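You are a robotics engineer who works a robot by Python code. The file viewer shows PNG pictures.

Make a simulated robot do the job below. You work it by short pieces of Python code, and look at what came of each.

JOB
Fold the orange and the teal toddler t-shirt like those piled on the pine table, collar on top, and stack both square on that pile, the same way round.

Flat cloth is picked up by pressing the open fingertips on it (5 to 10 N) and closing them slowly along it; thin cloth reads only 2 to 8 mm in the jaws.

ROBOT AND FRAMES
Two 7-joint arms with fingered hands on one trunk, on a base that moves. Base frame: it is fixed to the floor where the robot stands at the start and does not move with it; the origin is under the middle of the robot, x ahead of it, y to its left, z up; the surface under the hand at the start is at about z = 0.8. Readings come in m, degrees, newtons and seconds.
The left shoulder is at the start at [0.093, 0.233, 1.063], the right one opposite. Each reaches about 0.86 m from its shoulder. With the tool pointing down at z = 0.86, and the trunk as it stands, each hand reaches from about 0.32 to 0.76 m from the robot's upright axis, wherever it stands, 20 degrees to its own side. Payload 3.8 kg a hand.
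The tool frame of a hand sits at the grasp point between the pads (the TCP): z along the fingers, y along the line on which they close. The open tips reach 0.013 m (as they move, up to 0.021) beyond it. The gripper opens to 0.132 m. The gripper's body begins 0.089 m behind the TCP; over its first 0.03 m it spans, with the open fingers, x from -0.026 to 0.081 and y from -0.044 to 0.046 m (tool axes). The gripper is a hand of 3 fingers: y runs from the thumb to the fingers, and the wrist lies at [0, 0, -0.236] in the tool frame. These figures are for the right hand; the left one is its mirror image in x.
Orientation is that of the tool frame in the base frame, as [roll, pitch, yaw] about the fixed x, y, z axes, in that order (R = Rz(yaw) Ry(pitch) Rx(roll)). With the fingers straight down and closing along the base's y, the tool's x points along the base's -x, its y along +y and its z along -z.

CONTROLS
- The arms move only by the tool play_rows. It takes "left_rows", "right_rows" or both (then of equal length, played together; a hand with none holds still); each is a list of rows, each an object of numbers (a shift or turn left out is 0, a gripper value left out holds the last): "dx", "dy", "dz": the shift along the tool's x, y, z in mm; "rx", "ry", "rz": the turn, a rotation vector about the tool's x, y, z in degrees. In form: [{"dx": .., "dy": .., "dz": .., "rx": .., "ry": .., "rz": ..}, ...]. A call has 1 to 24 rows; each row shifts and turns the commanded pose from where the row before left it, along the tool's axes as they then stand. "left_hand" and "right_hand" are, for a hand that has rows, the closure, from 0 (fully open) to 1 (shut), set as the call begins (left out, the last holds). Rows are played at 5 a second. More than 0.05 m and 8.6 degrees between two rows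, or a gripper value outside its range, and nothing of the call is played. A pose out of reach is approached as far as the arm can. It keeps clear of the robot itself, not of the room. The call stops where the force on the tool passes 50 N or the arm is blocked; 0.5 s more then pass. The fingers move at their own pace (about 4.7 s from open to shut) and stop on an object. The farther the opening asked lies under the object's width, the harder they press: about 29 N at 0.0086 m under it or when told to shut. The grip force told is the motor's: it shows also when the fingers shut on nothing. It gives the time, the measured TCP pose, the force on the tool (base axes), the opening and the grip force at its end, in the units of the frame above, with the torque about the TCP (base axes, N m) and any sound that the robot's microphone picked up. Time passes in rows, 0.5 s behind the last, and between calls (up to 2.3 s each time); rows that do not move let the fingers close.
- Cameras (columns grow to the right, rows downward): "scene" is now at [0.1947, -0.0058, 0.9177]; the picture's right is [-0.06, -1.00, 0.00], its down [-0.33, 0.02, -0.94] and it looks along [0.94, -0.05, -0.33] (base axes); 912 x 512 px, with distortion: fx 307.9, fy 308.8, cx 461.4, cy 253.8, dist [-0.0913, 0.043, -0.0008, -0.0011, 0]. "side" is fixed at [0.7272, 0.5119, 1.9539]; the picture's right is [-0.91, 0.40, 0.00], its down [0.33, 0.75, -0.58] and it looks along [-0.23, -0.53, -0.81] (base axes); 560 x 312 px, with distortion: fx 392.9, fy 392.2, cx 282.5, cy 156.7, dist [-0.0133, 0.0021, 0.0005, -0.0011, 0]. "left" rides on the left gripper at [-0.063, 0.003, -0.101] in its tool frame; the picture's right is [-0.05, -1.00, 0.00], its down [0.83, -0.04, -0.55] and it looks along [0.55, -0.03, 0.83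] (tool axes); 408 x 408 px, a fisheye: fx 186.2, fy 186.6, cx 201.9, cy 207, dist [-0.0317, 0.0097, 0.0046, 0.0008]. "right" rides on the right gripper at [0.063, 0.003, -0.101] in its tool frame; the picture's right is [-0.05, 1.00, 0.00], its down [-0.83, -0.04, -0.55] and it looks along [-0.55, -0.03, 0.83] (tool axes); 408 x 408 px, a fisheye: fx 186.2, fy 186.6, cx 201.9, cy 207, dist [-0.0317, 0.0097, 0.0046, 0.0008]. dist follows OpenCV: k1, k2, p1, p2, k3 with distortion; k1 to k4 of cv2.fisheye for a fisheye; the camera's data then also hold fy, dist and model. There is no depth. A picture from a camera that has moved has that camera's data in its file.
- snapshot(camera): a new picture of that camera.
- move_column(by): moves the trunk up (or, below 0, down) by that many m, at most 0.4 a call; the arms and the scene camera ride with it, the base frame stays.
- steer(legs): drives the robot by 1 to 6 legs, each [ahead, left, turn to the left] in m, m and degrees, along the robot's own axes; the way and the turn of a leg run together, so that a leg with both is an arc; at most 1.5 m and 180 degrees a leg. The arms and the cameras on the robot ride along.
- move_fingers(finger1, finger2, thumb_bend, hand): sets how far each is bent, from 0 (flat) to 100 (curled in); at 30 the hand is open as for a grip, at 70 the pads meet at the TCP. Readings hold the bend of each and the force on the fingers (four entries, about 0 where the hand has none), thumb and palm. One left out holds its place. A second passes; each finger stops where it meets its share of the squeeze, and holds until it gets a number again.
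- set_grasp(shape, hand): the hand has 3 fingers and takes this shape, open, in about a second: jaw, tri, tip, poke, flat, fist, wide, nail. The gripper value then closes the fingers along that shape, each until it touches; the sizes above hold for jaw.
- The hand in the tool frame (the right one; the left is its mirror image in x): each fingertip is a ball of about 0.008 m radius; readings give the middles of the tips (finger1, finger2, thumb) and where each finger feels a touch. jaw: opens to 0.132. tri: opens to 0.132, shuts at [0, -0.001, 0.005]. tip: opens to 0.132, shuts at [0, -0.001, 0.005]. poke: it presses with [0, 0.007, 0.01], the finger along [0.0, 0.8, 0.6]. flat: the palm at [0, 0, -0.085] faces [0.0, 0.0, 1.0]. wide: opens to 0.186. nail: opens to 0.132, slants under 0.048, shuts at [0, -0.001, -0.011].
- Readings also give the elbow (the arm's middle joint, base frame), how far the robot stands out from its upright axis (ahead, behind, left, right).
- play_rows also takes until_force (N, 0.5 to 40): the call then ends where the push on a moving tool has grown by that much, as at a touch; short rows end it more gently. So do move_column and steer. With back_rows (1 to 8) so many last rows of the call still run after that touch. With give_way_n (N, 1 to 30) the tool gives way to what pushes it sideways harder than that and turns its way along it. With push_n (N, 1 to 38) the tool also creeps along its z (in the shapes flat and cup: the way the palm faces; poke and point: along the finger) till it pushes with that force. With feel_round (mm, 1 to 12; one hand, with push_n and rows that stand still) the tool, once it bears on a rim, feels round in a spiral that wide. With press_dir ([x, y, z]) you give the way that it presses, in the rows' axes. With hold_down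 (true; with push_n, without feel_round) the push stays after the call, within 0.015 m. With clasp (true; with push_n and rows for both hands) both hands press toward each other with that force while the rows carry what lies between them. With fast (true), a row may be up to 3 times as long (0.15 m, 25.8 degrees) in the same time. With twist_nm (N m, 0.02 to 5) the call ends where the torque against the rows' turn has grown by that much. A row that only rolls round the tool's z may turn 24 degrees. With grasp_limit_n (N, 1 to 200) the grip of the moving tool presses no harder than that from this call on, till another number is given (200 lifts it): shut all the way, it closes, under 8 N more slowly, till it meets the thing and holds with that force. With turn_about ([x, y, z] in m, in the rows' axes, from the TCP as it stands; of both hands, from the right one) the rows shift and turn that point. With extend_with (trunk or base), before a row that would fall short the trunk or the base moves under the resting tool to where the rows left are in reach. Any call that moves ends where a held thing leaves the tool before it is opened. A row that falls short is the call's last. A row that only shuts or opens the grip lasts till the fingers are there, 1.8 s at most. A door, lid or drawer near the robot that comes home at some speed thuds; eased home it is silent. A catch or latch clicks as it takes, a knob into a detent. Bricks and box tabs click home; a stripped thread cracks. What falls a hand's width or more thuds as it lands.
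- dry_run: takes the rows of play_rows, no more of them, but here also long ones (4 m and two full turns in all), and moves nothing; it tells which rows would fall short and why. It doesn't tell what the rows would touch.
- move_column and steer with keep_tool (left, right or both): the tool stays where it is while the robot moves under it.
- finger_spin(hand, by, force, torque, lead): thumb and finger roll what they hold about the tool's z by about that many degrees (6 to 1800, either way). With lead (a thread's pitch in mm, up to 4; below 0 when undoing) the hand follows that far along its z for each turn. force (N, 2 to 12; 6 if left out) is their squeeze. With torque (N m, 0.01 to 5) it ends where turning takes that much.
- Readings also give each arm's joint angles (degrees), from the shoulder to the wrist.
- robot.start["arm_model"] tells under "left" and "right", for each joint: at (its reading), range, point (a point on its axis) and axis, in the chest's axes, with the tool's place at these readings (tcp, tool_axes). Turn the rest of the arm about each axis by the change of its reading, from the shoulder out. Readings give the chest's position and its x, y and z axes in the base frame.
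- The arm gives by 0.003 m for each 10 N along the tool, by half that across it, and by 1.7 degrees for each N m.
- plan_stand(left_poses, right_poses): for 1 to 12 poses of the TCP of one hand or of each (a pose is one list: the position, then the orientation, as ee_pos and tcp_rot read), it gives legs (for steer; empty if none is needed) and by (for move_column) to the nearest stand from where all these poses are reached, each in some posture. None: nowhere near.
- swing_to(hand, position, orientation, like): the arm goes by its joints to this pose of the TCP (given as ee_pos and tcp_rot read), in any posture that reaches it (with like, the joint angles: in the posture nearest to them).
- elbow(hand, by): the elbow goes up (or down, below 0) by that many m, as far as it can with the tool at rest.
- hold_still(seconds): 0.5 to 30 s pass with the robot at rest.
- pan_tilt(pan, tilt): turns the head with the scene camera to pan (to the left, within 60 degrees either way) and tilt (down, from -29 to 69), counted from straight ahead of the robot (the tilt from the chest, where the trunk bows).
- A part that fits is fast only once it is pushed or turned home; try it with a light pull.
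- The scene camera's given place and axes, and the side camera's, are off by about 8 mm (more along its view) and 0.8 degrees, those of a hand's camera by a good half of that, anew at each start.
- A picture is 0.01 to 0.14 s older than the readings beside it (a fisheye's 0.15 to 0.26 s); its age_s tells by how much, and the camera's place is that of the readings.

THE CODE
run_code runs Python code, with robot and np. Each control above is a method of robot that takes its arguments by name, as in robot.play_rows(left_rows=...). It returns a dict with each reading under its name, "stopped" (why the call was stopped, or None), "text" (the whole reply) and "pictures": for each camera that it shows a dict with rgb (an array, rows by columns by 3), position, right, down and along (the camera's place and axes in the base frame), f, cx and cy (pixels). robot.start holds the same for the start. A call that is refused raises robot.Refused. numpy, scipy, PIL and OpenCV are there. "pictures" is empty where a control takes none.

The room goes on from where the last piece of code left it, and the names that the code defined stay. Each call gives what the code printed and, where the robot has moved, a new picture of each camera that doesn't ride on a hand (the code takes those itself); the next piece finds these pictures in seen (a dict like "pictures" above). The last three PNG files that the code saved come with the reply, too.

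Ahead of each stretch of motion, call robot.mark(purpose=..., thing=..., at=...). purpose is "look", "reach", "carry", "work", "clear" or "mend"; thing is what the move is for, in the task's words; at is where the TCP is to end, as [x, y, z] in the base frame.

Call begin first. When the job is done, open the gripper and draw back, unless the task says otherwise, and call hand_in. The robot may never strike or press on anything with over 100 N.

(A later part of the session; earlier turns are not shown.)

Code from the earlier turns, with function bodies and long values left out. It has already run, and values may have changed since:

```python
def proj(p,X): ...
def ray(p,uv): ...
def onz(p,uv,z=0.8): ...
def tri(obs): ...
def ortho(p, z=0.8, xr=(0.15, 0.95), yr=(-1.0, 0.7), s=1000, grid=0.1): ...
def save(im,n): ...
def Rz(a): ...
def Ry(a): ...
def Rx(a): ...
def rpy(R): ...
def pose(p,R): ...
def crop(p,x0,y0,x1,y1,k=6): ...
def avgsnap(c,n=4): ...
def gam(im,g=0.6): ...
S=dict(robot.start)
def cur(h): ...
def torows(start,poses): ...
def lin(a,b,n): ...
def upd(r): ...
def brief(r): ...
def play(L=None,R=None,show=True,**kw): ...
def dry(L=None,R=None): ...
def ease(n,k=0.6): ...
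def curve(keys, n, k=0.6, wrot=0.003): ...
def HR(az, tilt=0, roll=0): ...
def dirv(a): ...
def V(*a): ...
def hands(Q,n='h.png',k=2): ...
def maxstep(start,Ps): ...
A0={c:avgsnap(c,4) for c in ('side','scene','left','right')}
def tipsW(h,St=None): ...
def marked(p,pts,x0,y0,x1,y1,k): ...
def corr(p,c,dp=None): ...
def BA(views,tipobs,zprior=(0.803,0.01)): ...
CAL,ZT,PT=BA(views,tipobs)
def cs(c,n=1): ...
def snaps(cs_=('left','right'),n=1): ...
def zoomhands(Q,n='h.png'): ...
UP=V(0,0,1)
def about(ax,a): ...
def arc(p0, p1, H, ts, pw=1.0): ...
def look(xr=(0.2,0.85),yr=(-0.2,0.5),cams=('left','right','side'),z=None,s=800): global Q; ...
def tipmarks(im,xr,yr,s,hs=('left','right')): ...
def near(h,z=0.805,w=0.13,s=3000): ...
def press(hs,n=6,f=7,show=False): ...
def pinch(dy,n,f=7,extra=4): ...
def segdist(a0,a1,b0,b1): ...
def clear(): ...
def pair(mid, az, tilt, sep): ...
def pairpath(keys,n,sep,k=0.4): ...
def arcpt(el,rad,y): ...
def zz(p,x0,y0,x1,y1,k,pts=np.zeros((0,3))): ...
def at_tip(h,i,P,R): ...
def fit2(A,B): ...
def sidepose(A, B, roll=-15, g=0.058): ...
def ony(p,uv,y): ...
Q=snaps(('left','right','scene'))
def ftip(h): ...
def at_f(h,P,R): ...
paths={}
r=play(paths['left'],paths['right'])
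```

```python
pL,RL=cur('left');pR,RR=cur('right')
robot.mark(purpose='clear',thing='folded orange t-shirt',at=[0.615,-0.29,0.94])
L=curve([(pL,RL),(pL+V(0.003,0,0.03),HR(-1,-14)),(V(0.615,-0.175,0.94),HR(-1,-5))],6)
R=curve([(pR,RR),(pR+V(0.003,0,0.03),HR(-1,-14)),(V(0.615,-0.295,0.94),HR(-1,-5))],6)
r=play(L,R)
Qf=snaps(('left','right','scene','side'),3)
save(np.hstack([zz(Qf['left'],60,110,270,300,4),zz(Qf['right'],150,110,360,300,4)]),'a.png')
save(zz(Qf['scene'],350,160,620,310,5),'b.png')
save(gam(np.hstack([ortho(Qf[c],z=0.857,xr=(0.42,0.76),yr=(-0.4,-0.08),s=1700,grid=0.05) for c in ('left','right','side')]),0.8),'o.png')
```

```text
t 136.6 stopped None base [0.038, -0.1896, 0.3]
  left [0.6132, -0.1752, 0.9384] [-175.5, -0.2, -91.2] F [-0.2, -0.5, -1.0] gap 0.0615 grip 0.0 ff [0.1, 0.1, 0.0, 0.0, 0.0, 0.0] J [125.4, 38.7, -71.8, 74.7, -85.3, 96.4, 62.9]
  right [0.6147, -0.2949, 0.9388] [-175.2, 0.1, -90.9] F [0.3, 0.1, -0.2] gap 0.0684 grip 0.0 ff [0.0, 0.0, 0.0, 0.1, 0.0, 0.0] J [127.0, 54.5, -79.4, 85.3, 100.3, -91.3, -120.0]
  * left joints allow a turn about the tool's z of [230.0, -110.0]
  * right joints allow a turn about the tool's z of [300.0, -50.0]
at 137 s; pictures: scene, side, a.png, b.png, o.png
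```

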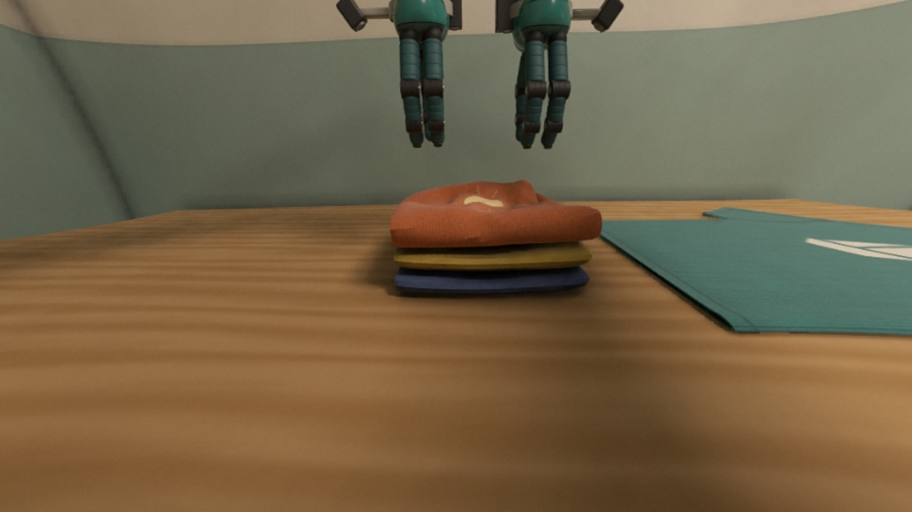

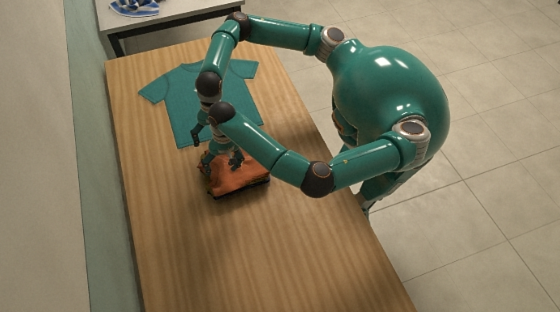

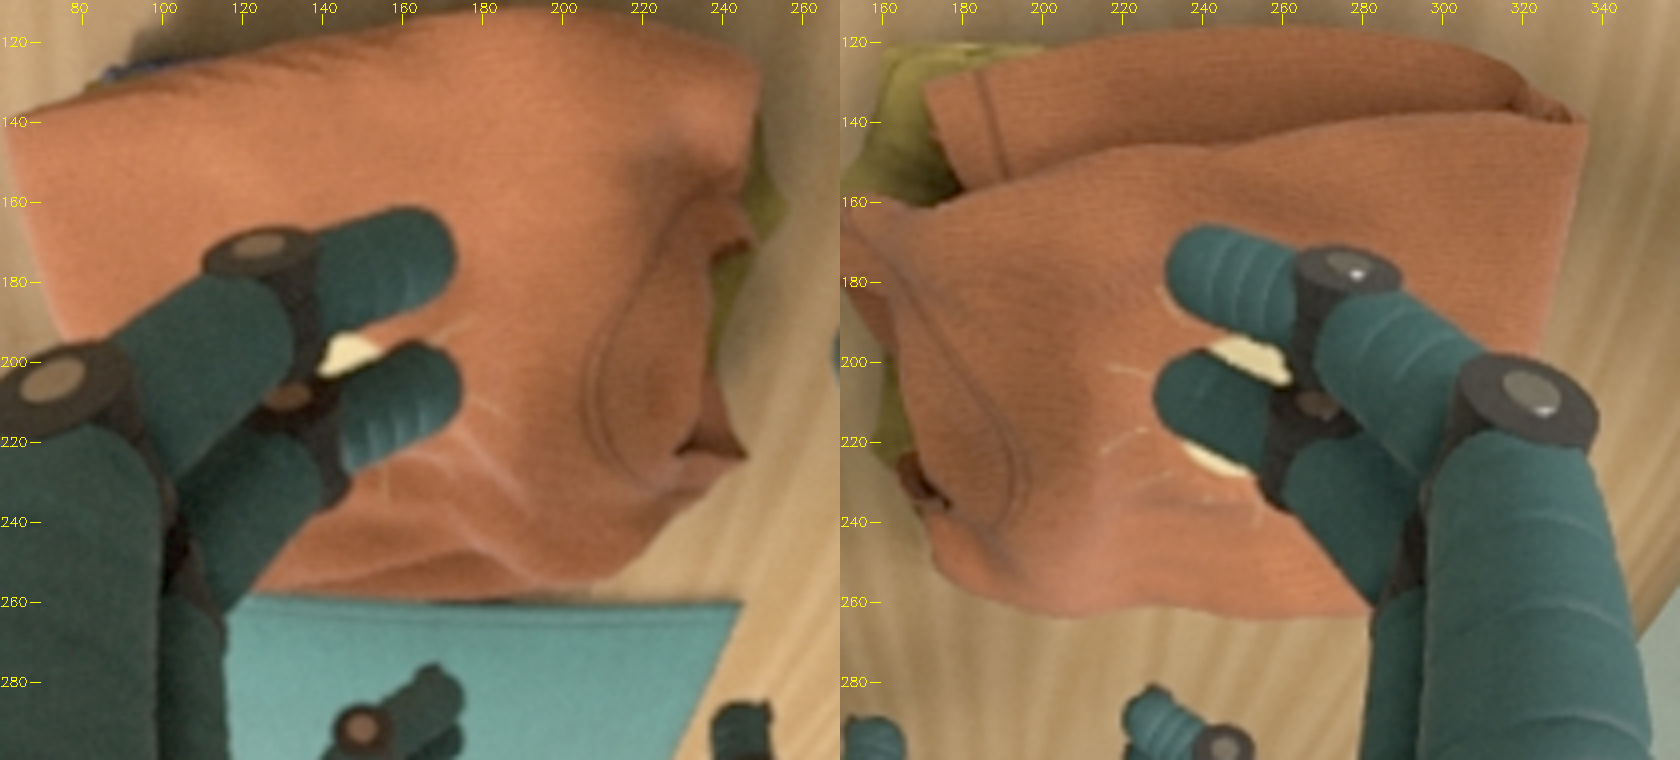

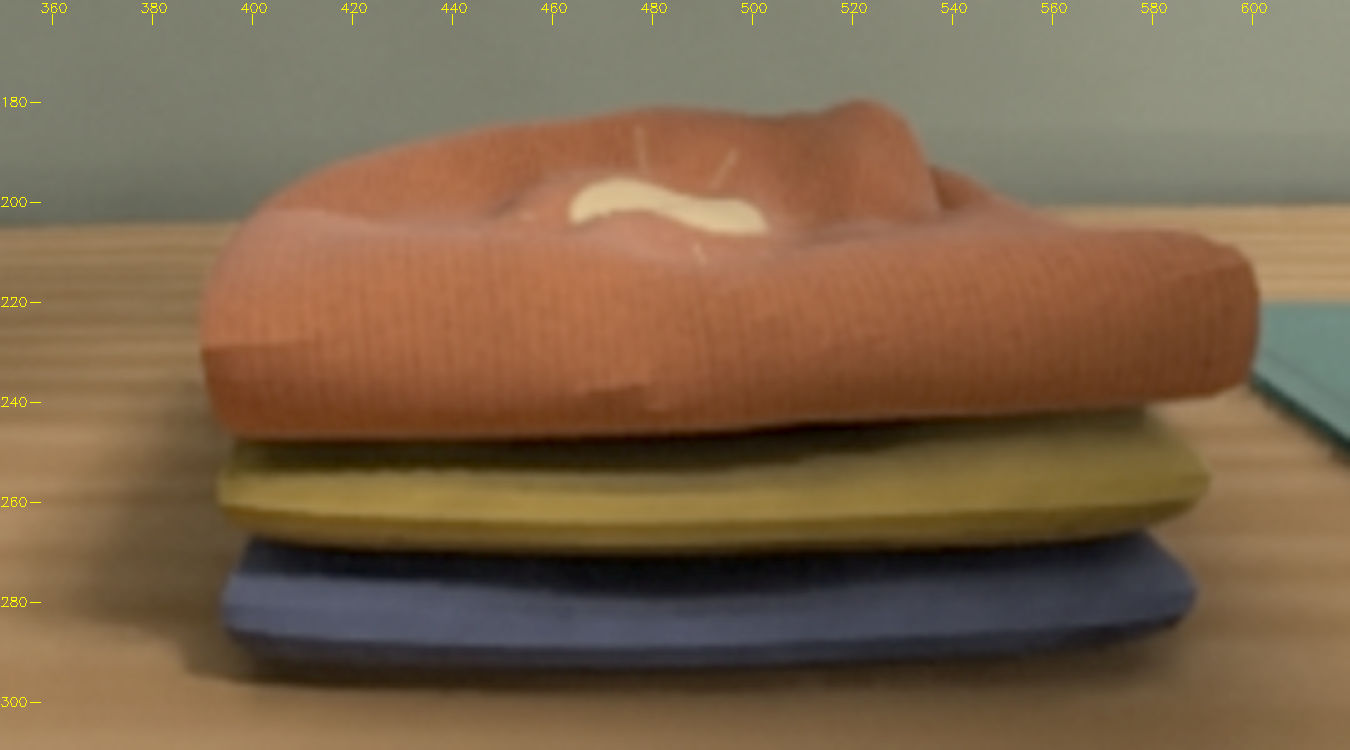

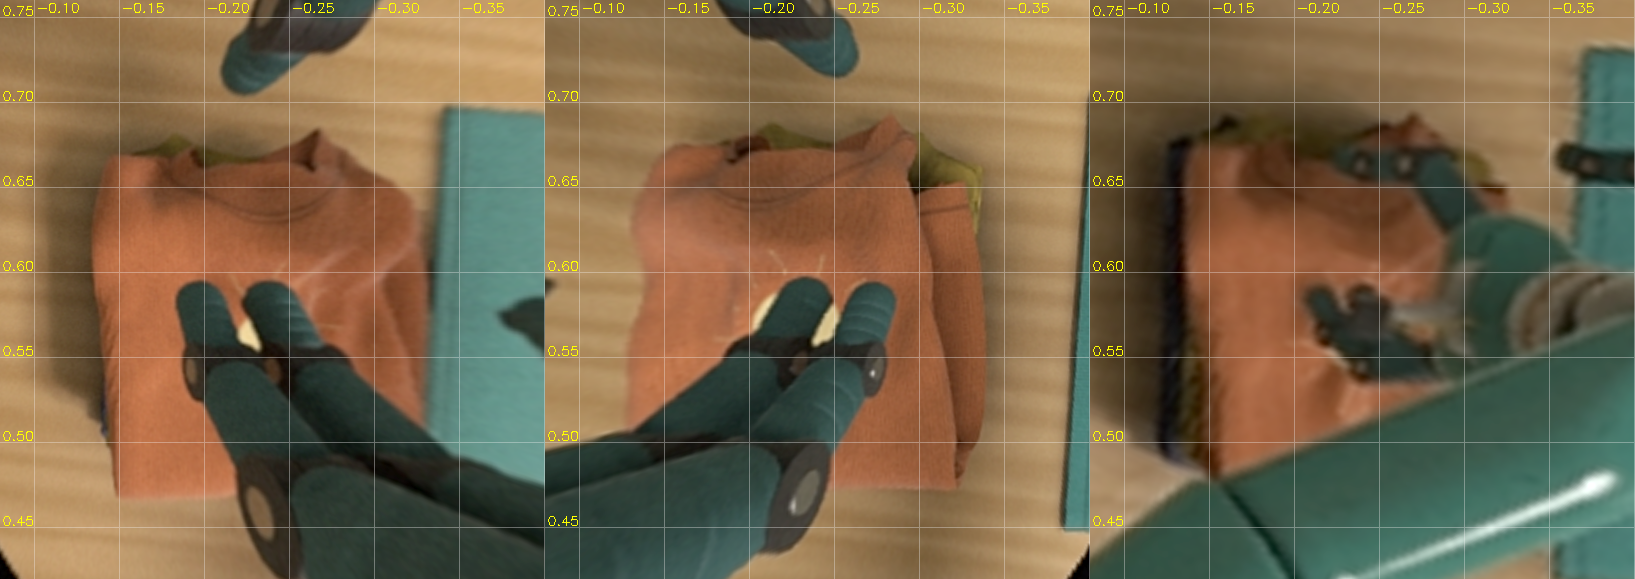

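```python
Rf=HR(-1,-12)
aL=at_f('left',V(0.651,-0.170,0.8555),Rf);aR=at_f('right',V(0.661,-0.275,0.859),Rf)
L=curve([cur('left'),(aL[0]+0.035*UP,Rf),aL],8);R=curve([cur('right'),(aR[0]+0.035*UP,Rf),aR],8)
dry(L,R)
robot.mark(purpose='mend',thing='folded orange t-shirt (draw the collar end flat)',at=(aR[0]+V(0.022,0,0)).tolist())
r=play(L,R)
Q=snaps(('left','right')); hands(Q)
```

```text
every row is in reach
t 138.5 stopped None base [0.038, -0.1896, 0.3]
  left [0.6716, -0.1698, 0.8655] [-167.8, -0.1, -90.8] F [-0.5, -0.3, -0.3] gap 0.0615 grip 0.2 ff [0.0, 0.0, 0.0, 0.0, 0.0, 0.0] J [119.7, 36.5, -76.0, 70.5, -95.9, 85.1, 59.7]
  right [0.6829, -0.2756, 0.8692] [-168.0, -0.3, -91.0] F [0.3, -0.2, 1.5] gap 0.0684 grip 0.0 ff [0.0, 0.1, 0.1, 0.0, 0.0, 0.1] J [122.7, 46.4, -84.5, 74.8, 90.8, -80.0, -123.3]
  * left joints allow a turn about the tool's z of [230.0, -110.0]
  * right joints allow a turn about the tool's z of [290.0, -40.0]
at 139 s; pictures: scene, side, h.png
```

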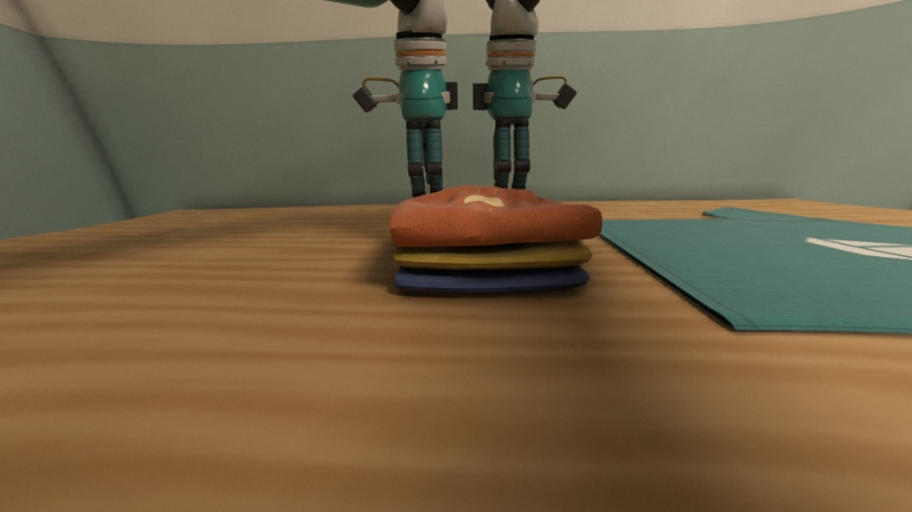

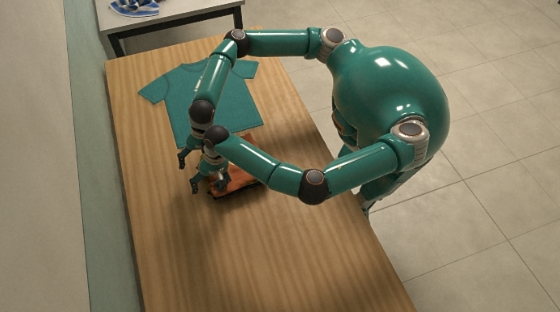

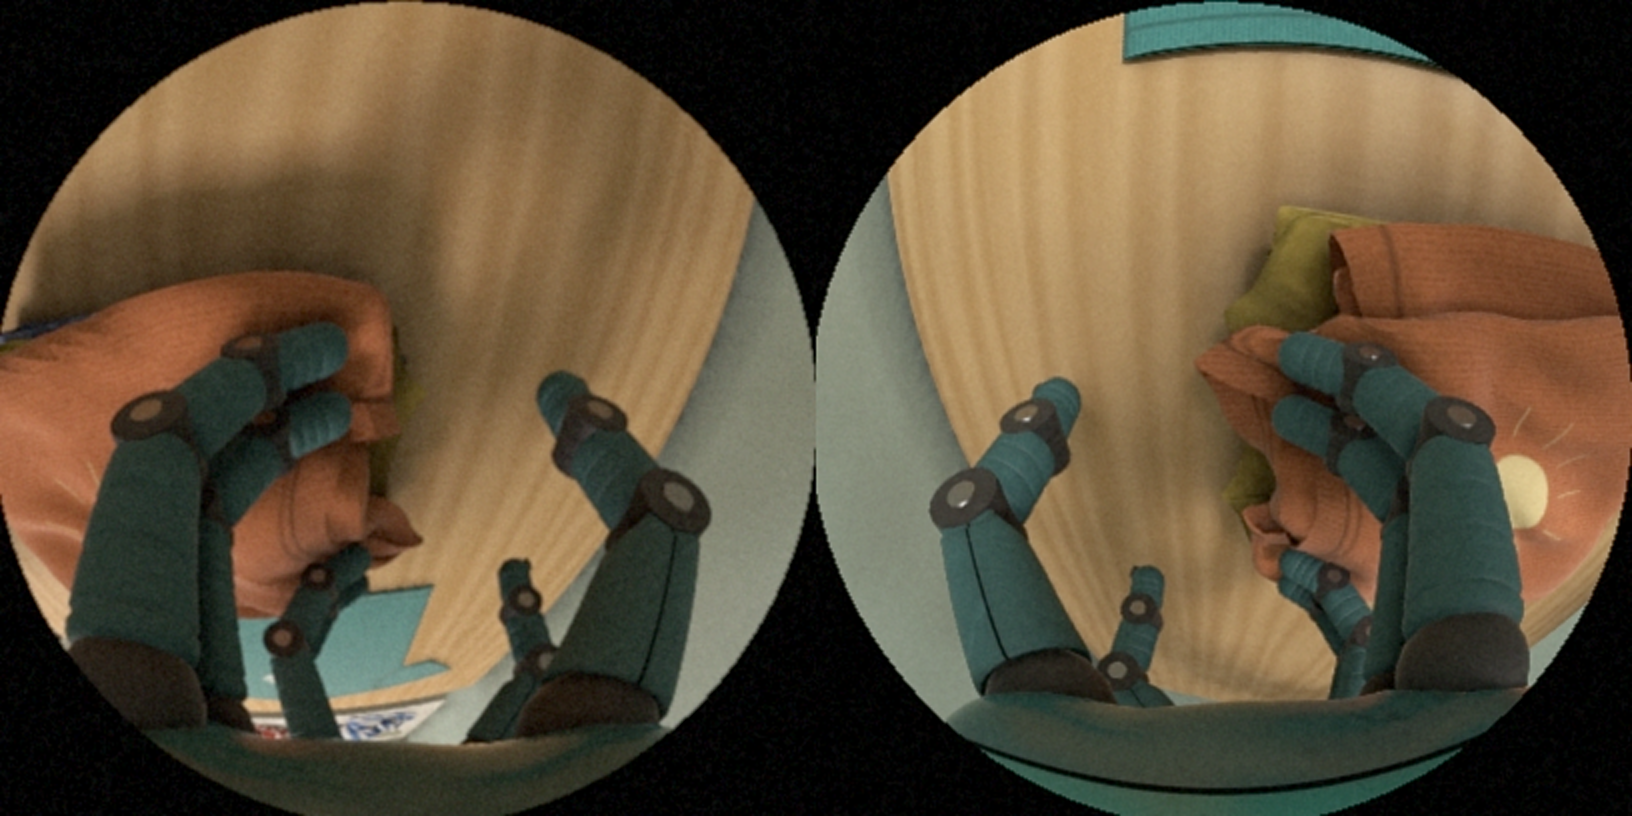

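```python
Rf=cur('right')[1]
pd=(Rf.T@V(0,0,-1)).tolist()
dv=Rf.T@dirv(-1)*3.0
rows=[{}]*3+[dict(dx=float(dv[0]),dy=float(dv[1]),dz=float(dv[2]))]*6
r=upd(robot.play_rows(left_rows=rows,right_rows=rows,push_n=3,press_dir=pd)); brief(r)
print(ftip('left'),ftip('right'))
Q=snaps(('left','right','scene')); hands(Q)
save(np.vstack([zz(Qf['scene'],350,160,620,310,5),zz(Q['scene'],350,160,620,310,5)]),'b.png')
```

```text
t 140.8 stopped None base [0.038, -0.1896, 0.3]
  left [0.6882, -0.1704, 0.8601] [-167.9, -0.1, -90.8] F [-2.2, 0.1, 3.0] gap 0.0621 grip 0.0 ff [0.0, 0.0, 0.0, 0.0, 0.0, 0.1] J [119.6, 34.1, -76.2, 64.4, -96.0, 84.3, 55.9]
  right [0.7004, -0.2761, 0.8636] [-168.1, -0.3, -91.0] F [-0.6, -0.1, 1.6] gap 0.069 grip 0.0 ff [0.1, 0.0, 0.0, 0.0, 0.0, 0.1] J [121.9, 43.8, -84.2, 68.5, 90.8, -79.8, -127.1]
  * left joints allow a turn about the tool's z of [220.0, -120.0]
  * right joints allow a turn about the tool's z of [300.0, -40.0]
[ 0.66885391 -0.1702964   0.85063478] [ 0.67869501 -0.27612109  0.85407226]
at 141 s; pictures: scene, side, h.png, b.png
```

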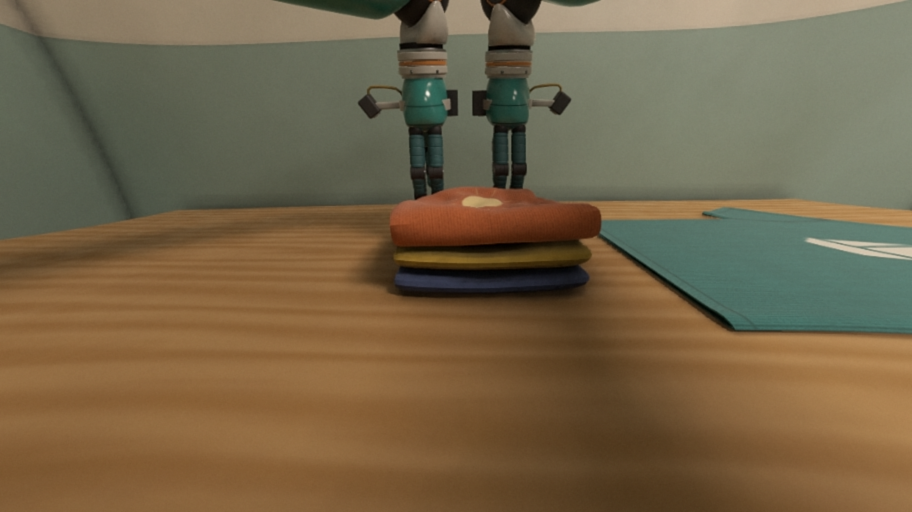

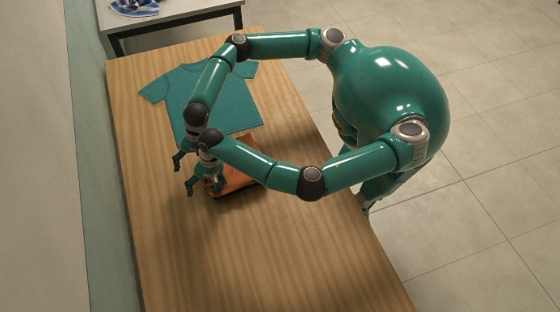

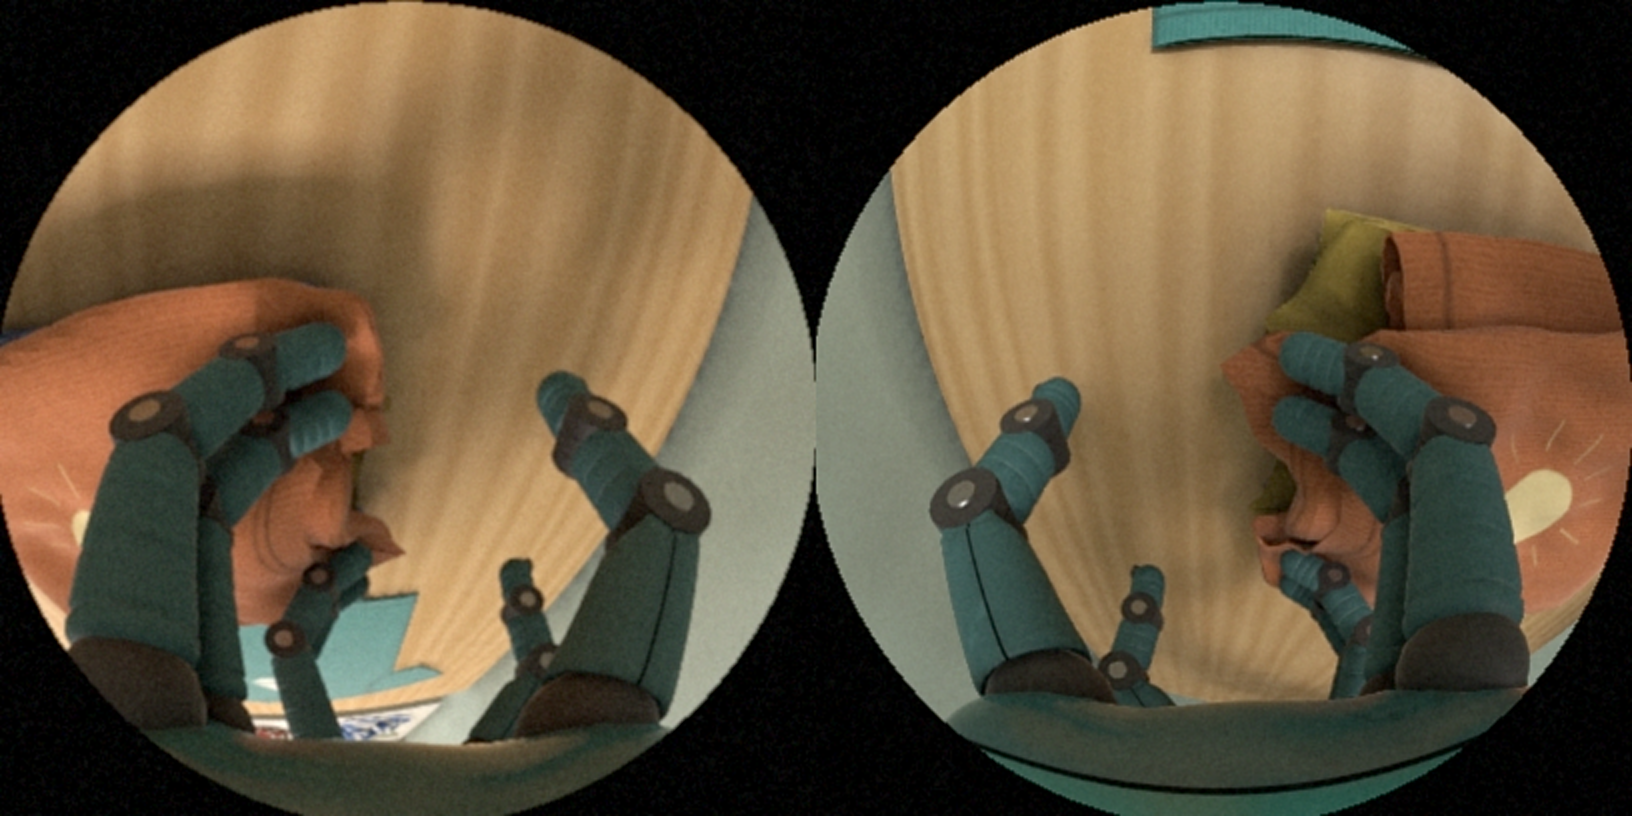

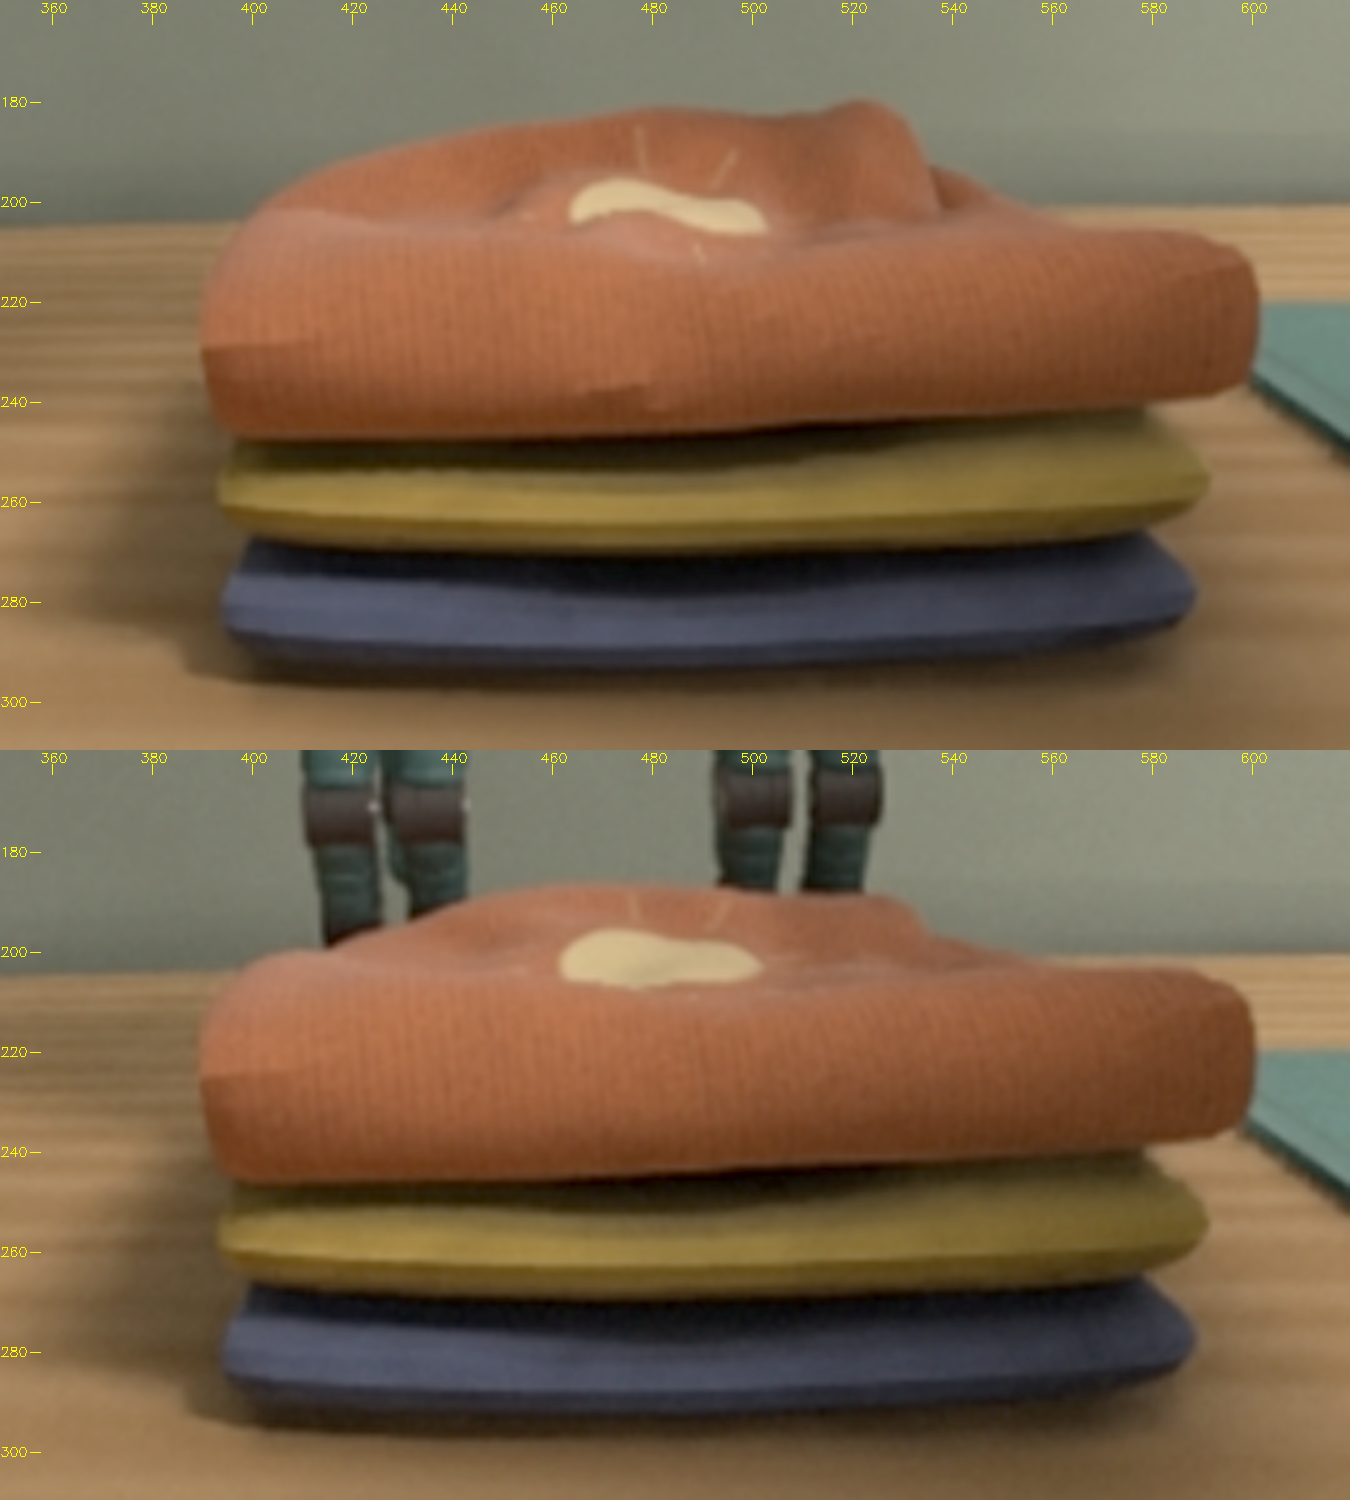

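```python
pL,RL=cur('left');pR,RR=cur('right')
L=curve([(pL,RL),(pL+V(-0.003,0,0.04),HR(-3,-12)),(V(0.67,-0.15,0.95),HR(-45,-5)),(V(0.665,-0.145,0.955),HR(-93))],18,0.3)
R=curve([(pR,RR),(pR+V(-0.003,0,0.04),HR(-3,-12)),(V(0.56,-0.26,0.955),HR(-45,-5)),(V(0.455,-0.135,0.955),HR(-93))],18,0.3)
print(maxstep(cur('left'),L),maxstep(cur('right'),R));dry(L,R)
print(robot.plan_stand(left_poses=[pose([0.68,-0.425,0.815],HR(-93))],right_poses=[pose([0.445,-0.413,0.815],HR(-93))])['text'])
print(robot.plan_stand(left_poses=[pose([0.70,-0.56,0.815],HR(-34))],right_poses=[pose([0.61,-0.87,0.815],HR(-3))])['text'])
save(ortho(corr(A0['side'],CAL['side']),z=0.80,xr=(-0.1,1.1),yr=(-1.7,-0.2),s=900),'a.png')
```

```text
(np.float64(15.407098944689826), np.float64(6.93774467515821)) (np.float64(26.679560853588715), np.float64(6.480864922583815))
every row is in reach
legs: [[0.075, -0.075, 0.0], [0.0, 0.0, -30.0]]
by: 0.0
legs: [[0.075, -0.375, 0.0], [0.0, 0.0, -15.0]]
by: 0.1
at 141 s; pictures: scene, side, a.png
```

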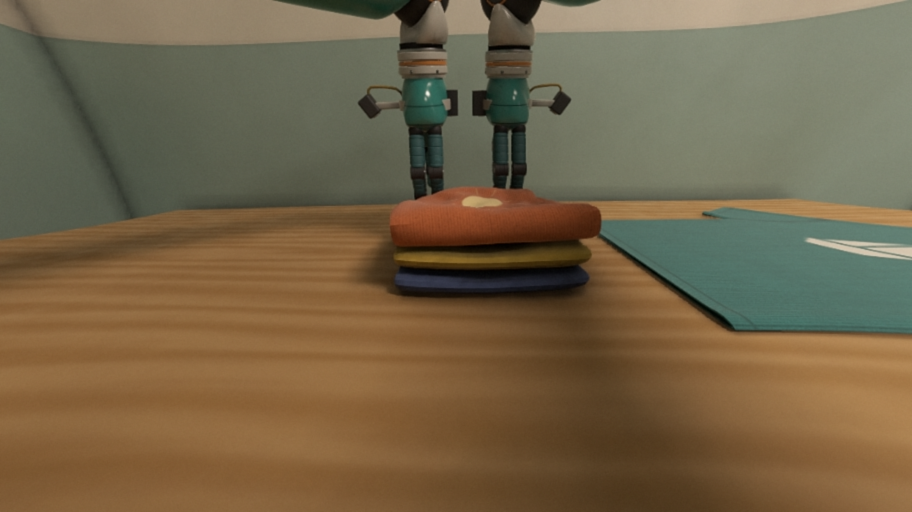

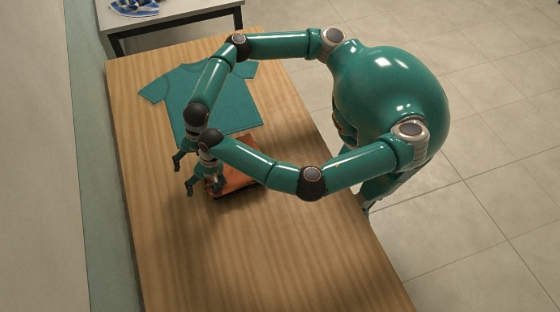

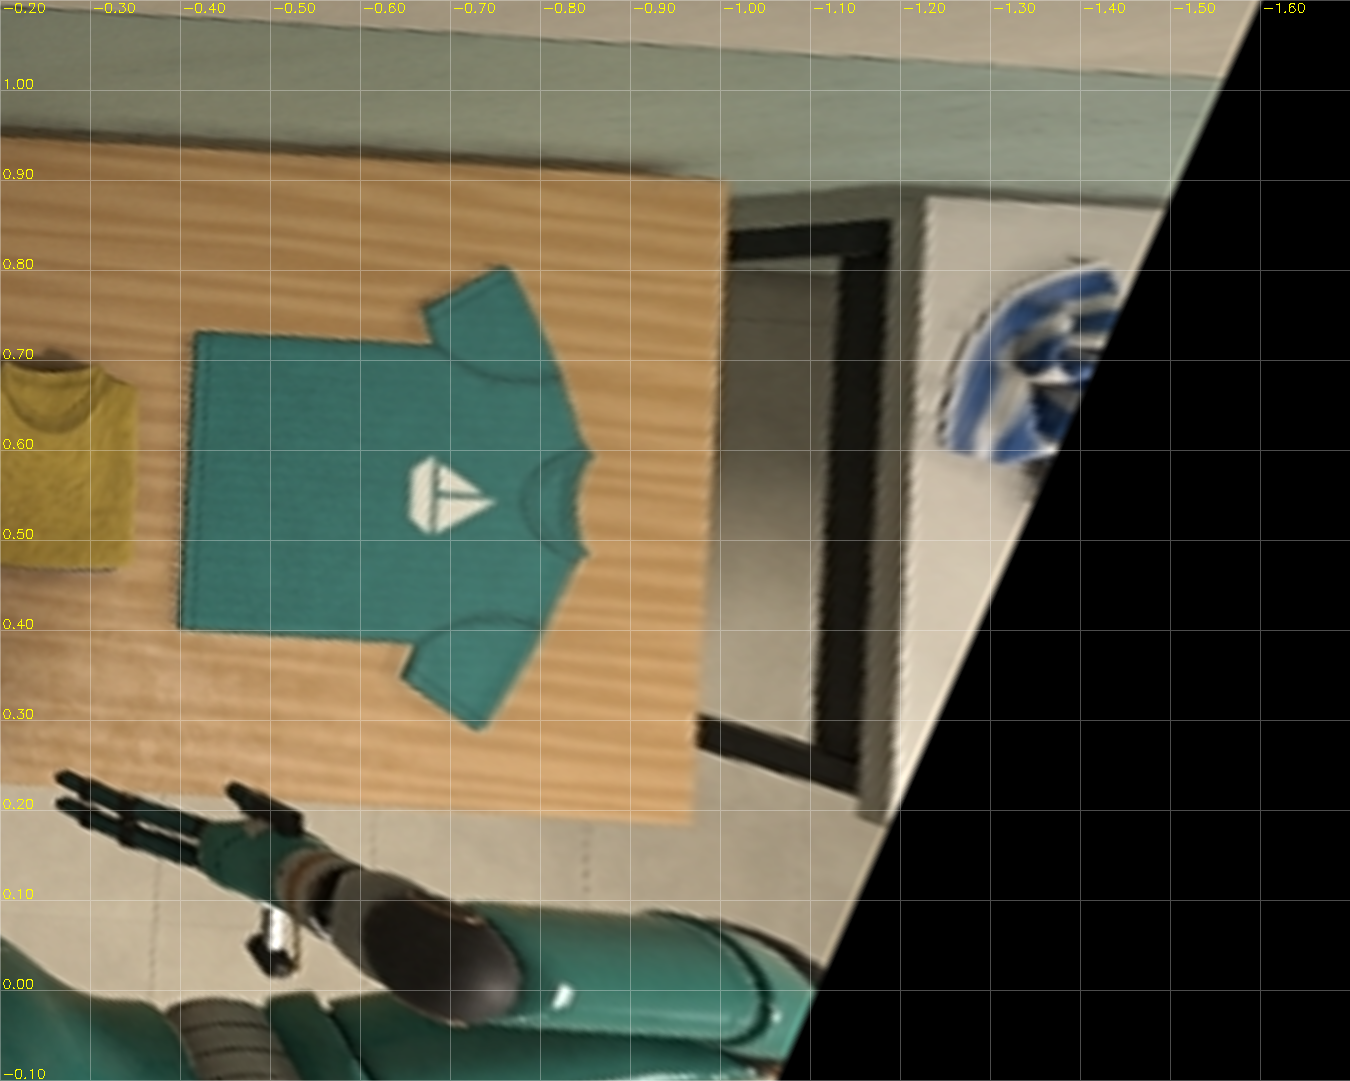

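```python
robot.mark(purpose='clear',thing='folded orange t-shirt',at=[0.455,-0.135,0.955])
r=play(L,R,left_hand=0.66,right_hand=0.66)
robot.mark(purpose='reach',thing='teal t-shirt (hem)',at=[0.445,-0.413,0.85])
r=upd(robot.steer(legs=[[-0.006,-0.275,0]])); brief(r)
r=upd(robot.steer(legs=[[0,-0.195,0]],keep_tool='both')); brief(r); clear()
Q=snaps(('left','right','scene','side')); hands(Q)
save(gam(np.hstack([ortho(Q[c],z=0.804,xr=(0.35,0.8),yr=(-0.6,-0.1),s=1100,grid=0.05) for c in ('left','right','side')]),0.8),'o.png')
```

```text
t 144.9 stopped None base [0.038, -0.1896, 0.3]
  left [0.665, -0.1447, 0.9534] [179.6, 0.1, 177.0] F [0.0, -0.4, -0.5] gap 0.0444 grip 0.1 ff [0.1, 0.1, 0.1, 0.1, 0.0, 0.1] J [127.1, 33.1, -71.2, 51.1, -85.6, 101.7, -46.3]
  right [0.455, -0.1347, 0.9534] [-180.0, 0.5, 177.0] F [0.0, -0.2, -0.1] gap 0.0455 grip 0.0 ff [0.0, 0.0, 0.1, 0.1, 0.0, 0.0] J [139.4, 38.0, -82.1, 98.3, 112.6, -86.7, 2.5]
  * left joints allow a turn about the tool's z of [120.0, -220.0]
  * right joints allow a turn about the tool's z of [190.0, -180.0]
t 148.0 stopped None base [0.0293, -0.4545, 0.4]
  left [0.6602, -0.4129, 0.9536] [179.7, 0.1, 177.2] F [0.0, -0.3, -0.4] gap 0.0444 grip 0.2 ff [0.1, 0.0, 0.0, 0.1, 0.1, 0.0] J [127.1, 33.1, -71.2, 51.1, -85.6, 101.7, -46.1]
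  right [0.4502, -0.4029, 0.9531] [179.8, 0.4, 176.8] F [0.0, -0.2, -0.3] gap 0.0455 grip 0.1 ff [0.0, 0.0, 0.0, 0.0, 0.0, 0.1] J [139.4, 38.1, -82.1, 98.3, 112.6, -86.6, 2.8]
t 152.6 stopped None base [0.0295, -0.6552, 0.1]
  left [0.6603, -0.4134, 0.9538] [179.7, 0.0, 177.2] F [-0.3, -0.2, -0.2] gap 0.0444 grip 0.1 ff [0.1, 0.1, 0.0, 0.0, 0.0, 0.1] J [119.8, 58.7, -69.0, 65.6, -85.0, 102.9, -58.2]
  right [0.4498, -0.4034, 0.9532] [-180.0, 0.1, 176.7] F [0.1, -0.4, 0.2] gap 0.0455 grip 0.0 ff [0.1, 0.1, 0.0, 0.0, 0.1, 0.0] J [145.3, -0.9, -81.4, 45.9, 113.2, -92.6, -8.8]
elbows {'left': array([ 0.4051, -0.2741,  1.122 ]), 'right': array([ 0.3609, -0.6882,  1.1641])} fore-fore 0.101
at 153 s; pictures: scene, side, h.png, o.png
```

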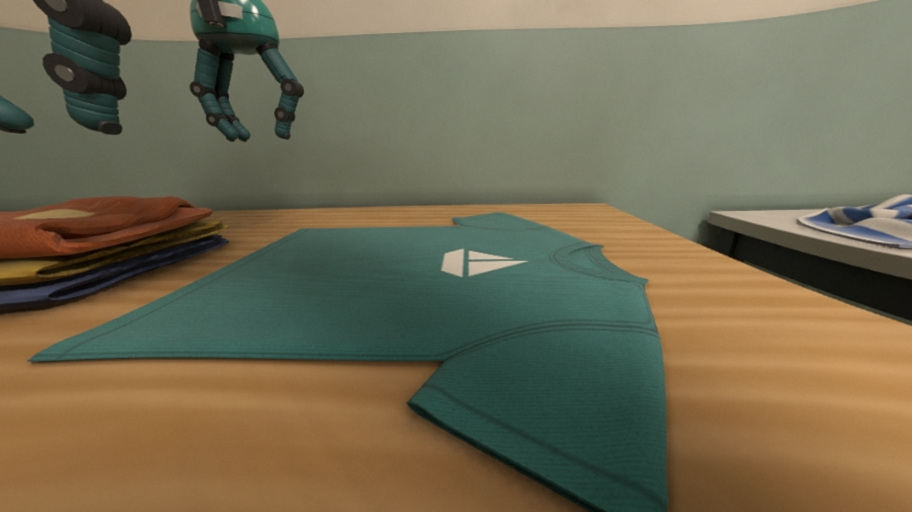

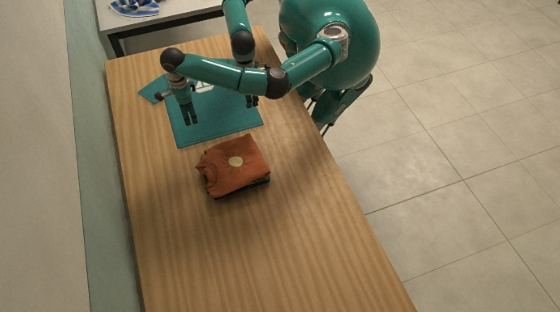

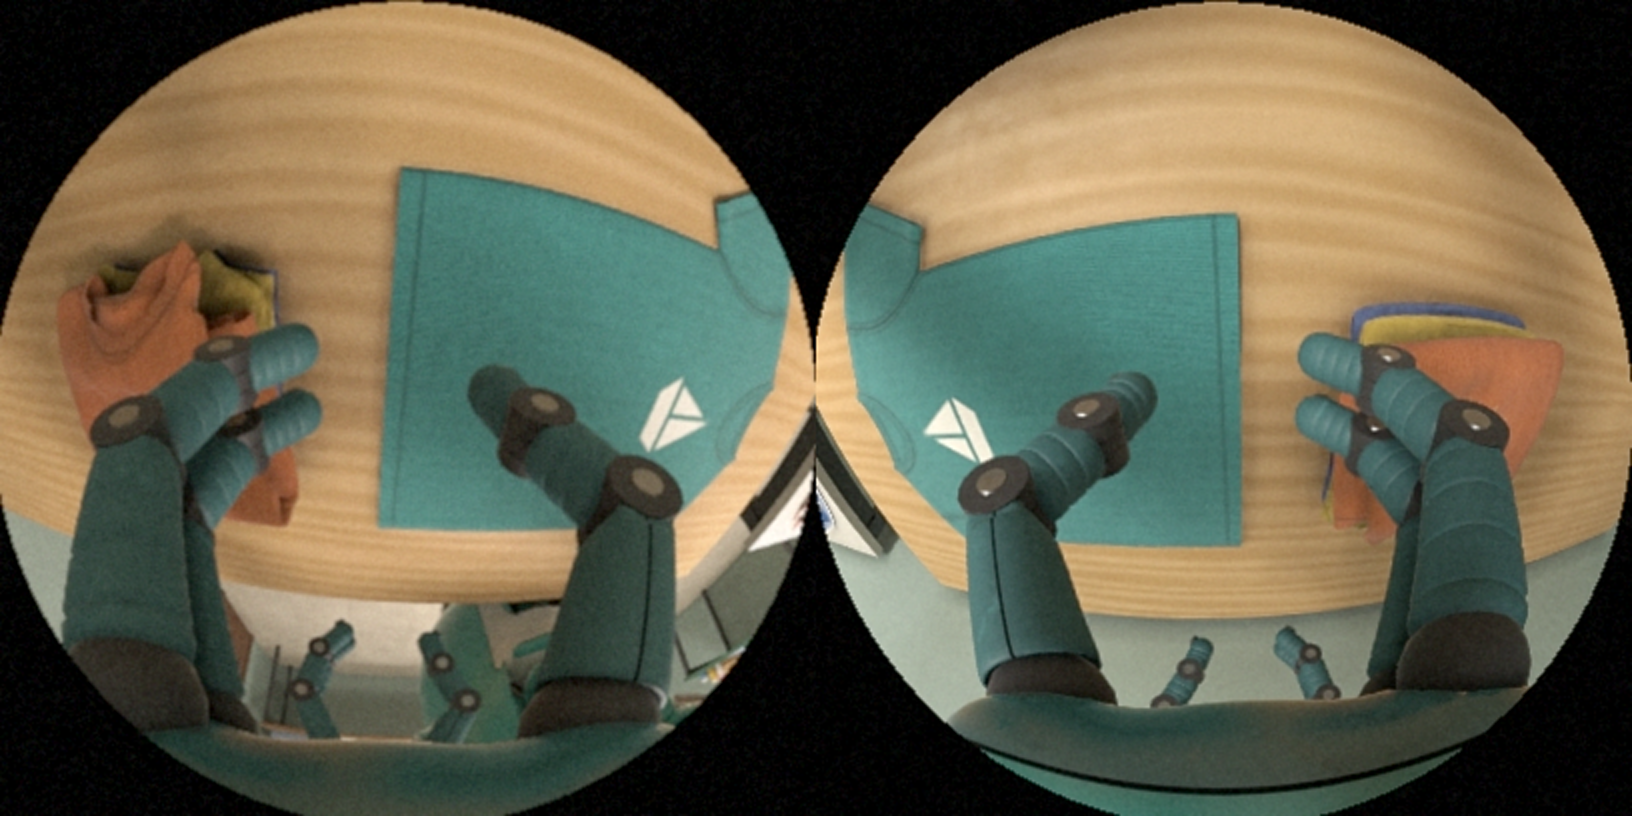

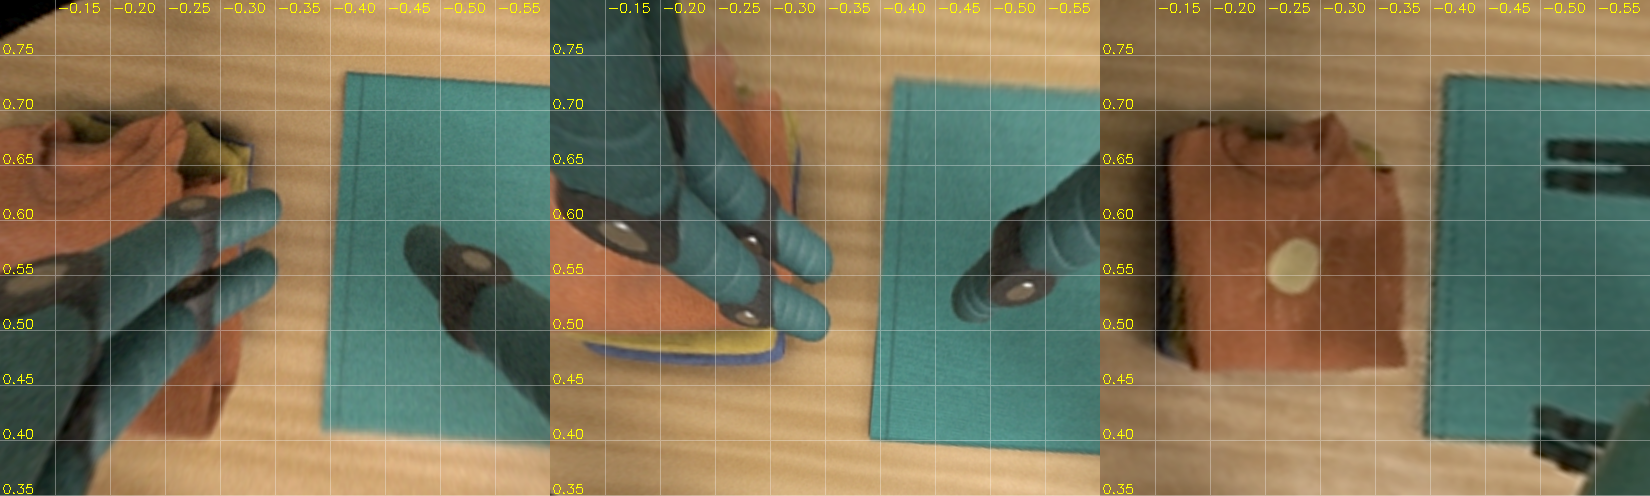

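```python
gL=V(0.679,-0.427,0.820);gR=V(0.447,-0.411,0.821)
L=curve([cur('left'),(gL+0.06*UP,HR(-93.7)),(gL,HR(-93.7))],8);R=curve([cur('right'),(gR+0.06*UP,HR(-93.7)),(gR,HR(-93.7))],8)
dry(L,R)
robot.mark(purpose='reach',thing='teal t-shirt (hem)',at=[0.447,-0.411,0.815])
r=play(L,R,left_hand=0.64,right_hand=0.64);clear()
press(('left','right'),5,show=True)
Q=snaps(); hands(Q)
```

```text
every row is in reach
t 154.6 stopped None base [0.0295, -0.6553, 0.1]
  left [0.6793, -0.4278, 0.8197] [-179.8, -0.1, 176.1] F [0.1, -0.3, -0.1] gap 0.0476 grip 0.0 ff [0.1, 0.1, 0.0, 0.0, 0.1, 0.0] J [108.5, 53.5, -71.5, 63.8, -89.7, 89.8, -59.7]
  right [0.4472, -0.411, 0.8209] [-180.0, 0.2, 176.2] F [0.1, 0.0, 0.1] gap 0.0476 grip 0.1 ff [0.0, 0.0, 0.0, 0.1, 0.0, 0.1] J [133.4, -0.9, -88.7, 56.7, 106.0, -80.1, -2.3]
  * left joints allow a turn about the tool's z of [110.0, -230.0]
  * right joints allow a turn about the tool's z of [180.0, -170.0]
elbows {'left': array([ 0.417 , -0.2841,  1.0569]), 'right': array([ 0.387 , -0.7011,  1.0999])} fore-fore 0.097
t 155.8 stopped None base [0.0295, -0.6553, 0.1]
  left [0.6791, -0.4276, 0.8124] [-179.6, 0.2, 176.2] F [0.8, 0.3, 7.1] gap 0.0476 grip 0.0 ff [0.0, 0.8, 0.0, 0.0, 0.0, 0.1] J [107.7, 53.4, -71.5, 63.9, -90.0, 88.8, -59.6]
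  right [0.4469, -0.4115, 0.8156] [-179.8, 0.3, 176.2] F [0.3, 0.3, 8.0] gap 0.0481 grip 0.0 ff [0.0, 0.8, 0.1, 0.1, 0.0, 0.0] J [132.8, -1.3, -88.9, 56.3, 105.6, -79.9, -2.3]
  * left_mean force [0.45, -0.2, 2.16]
  * left_touch [None, [0.0131, 0.0321, 0.0135], None]
  * right_mean force [0.08, 0.09, 3.64]
  * right_touch [None, [-0.0094, 0.0324, 0.0146], None]
  * left joints allow a turn about the tool's z of [110.0, -230.0]
  * right joints allow a turn about the tool's z of [180.0, -170.0]
at 156 s; pictures: scene, side, h.png
```

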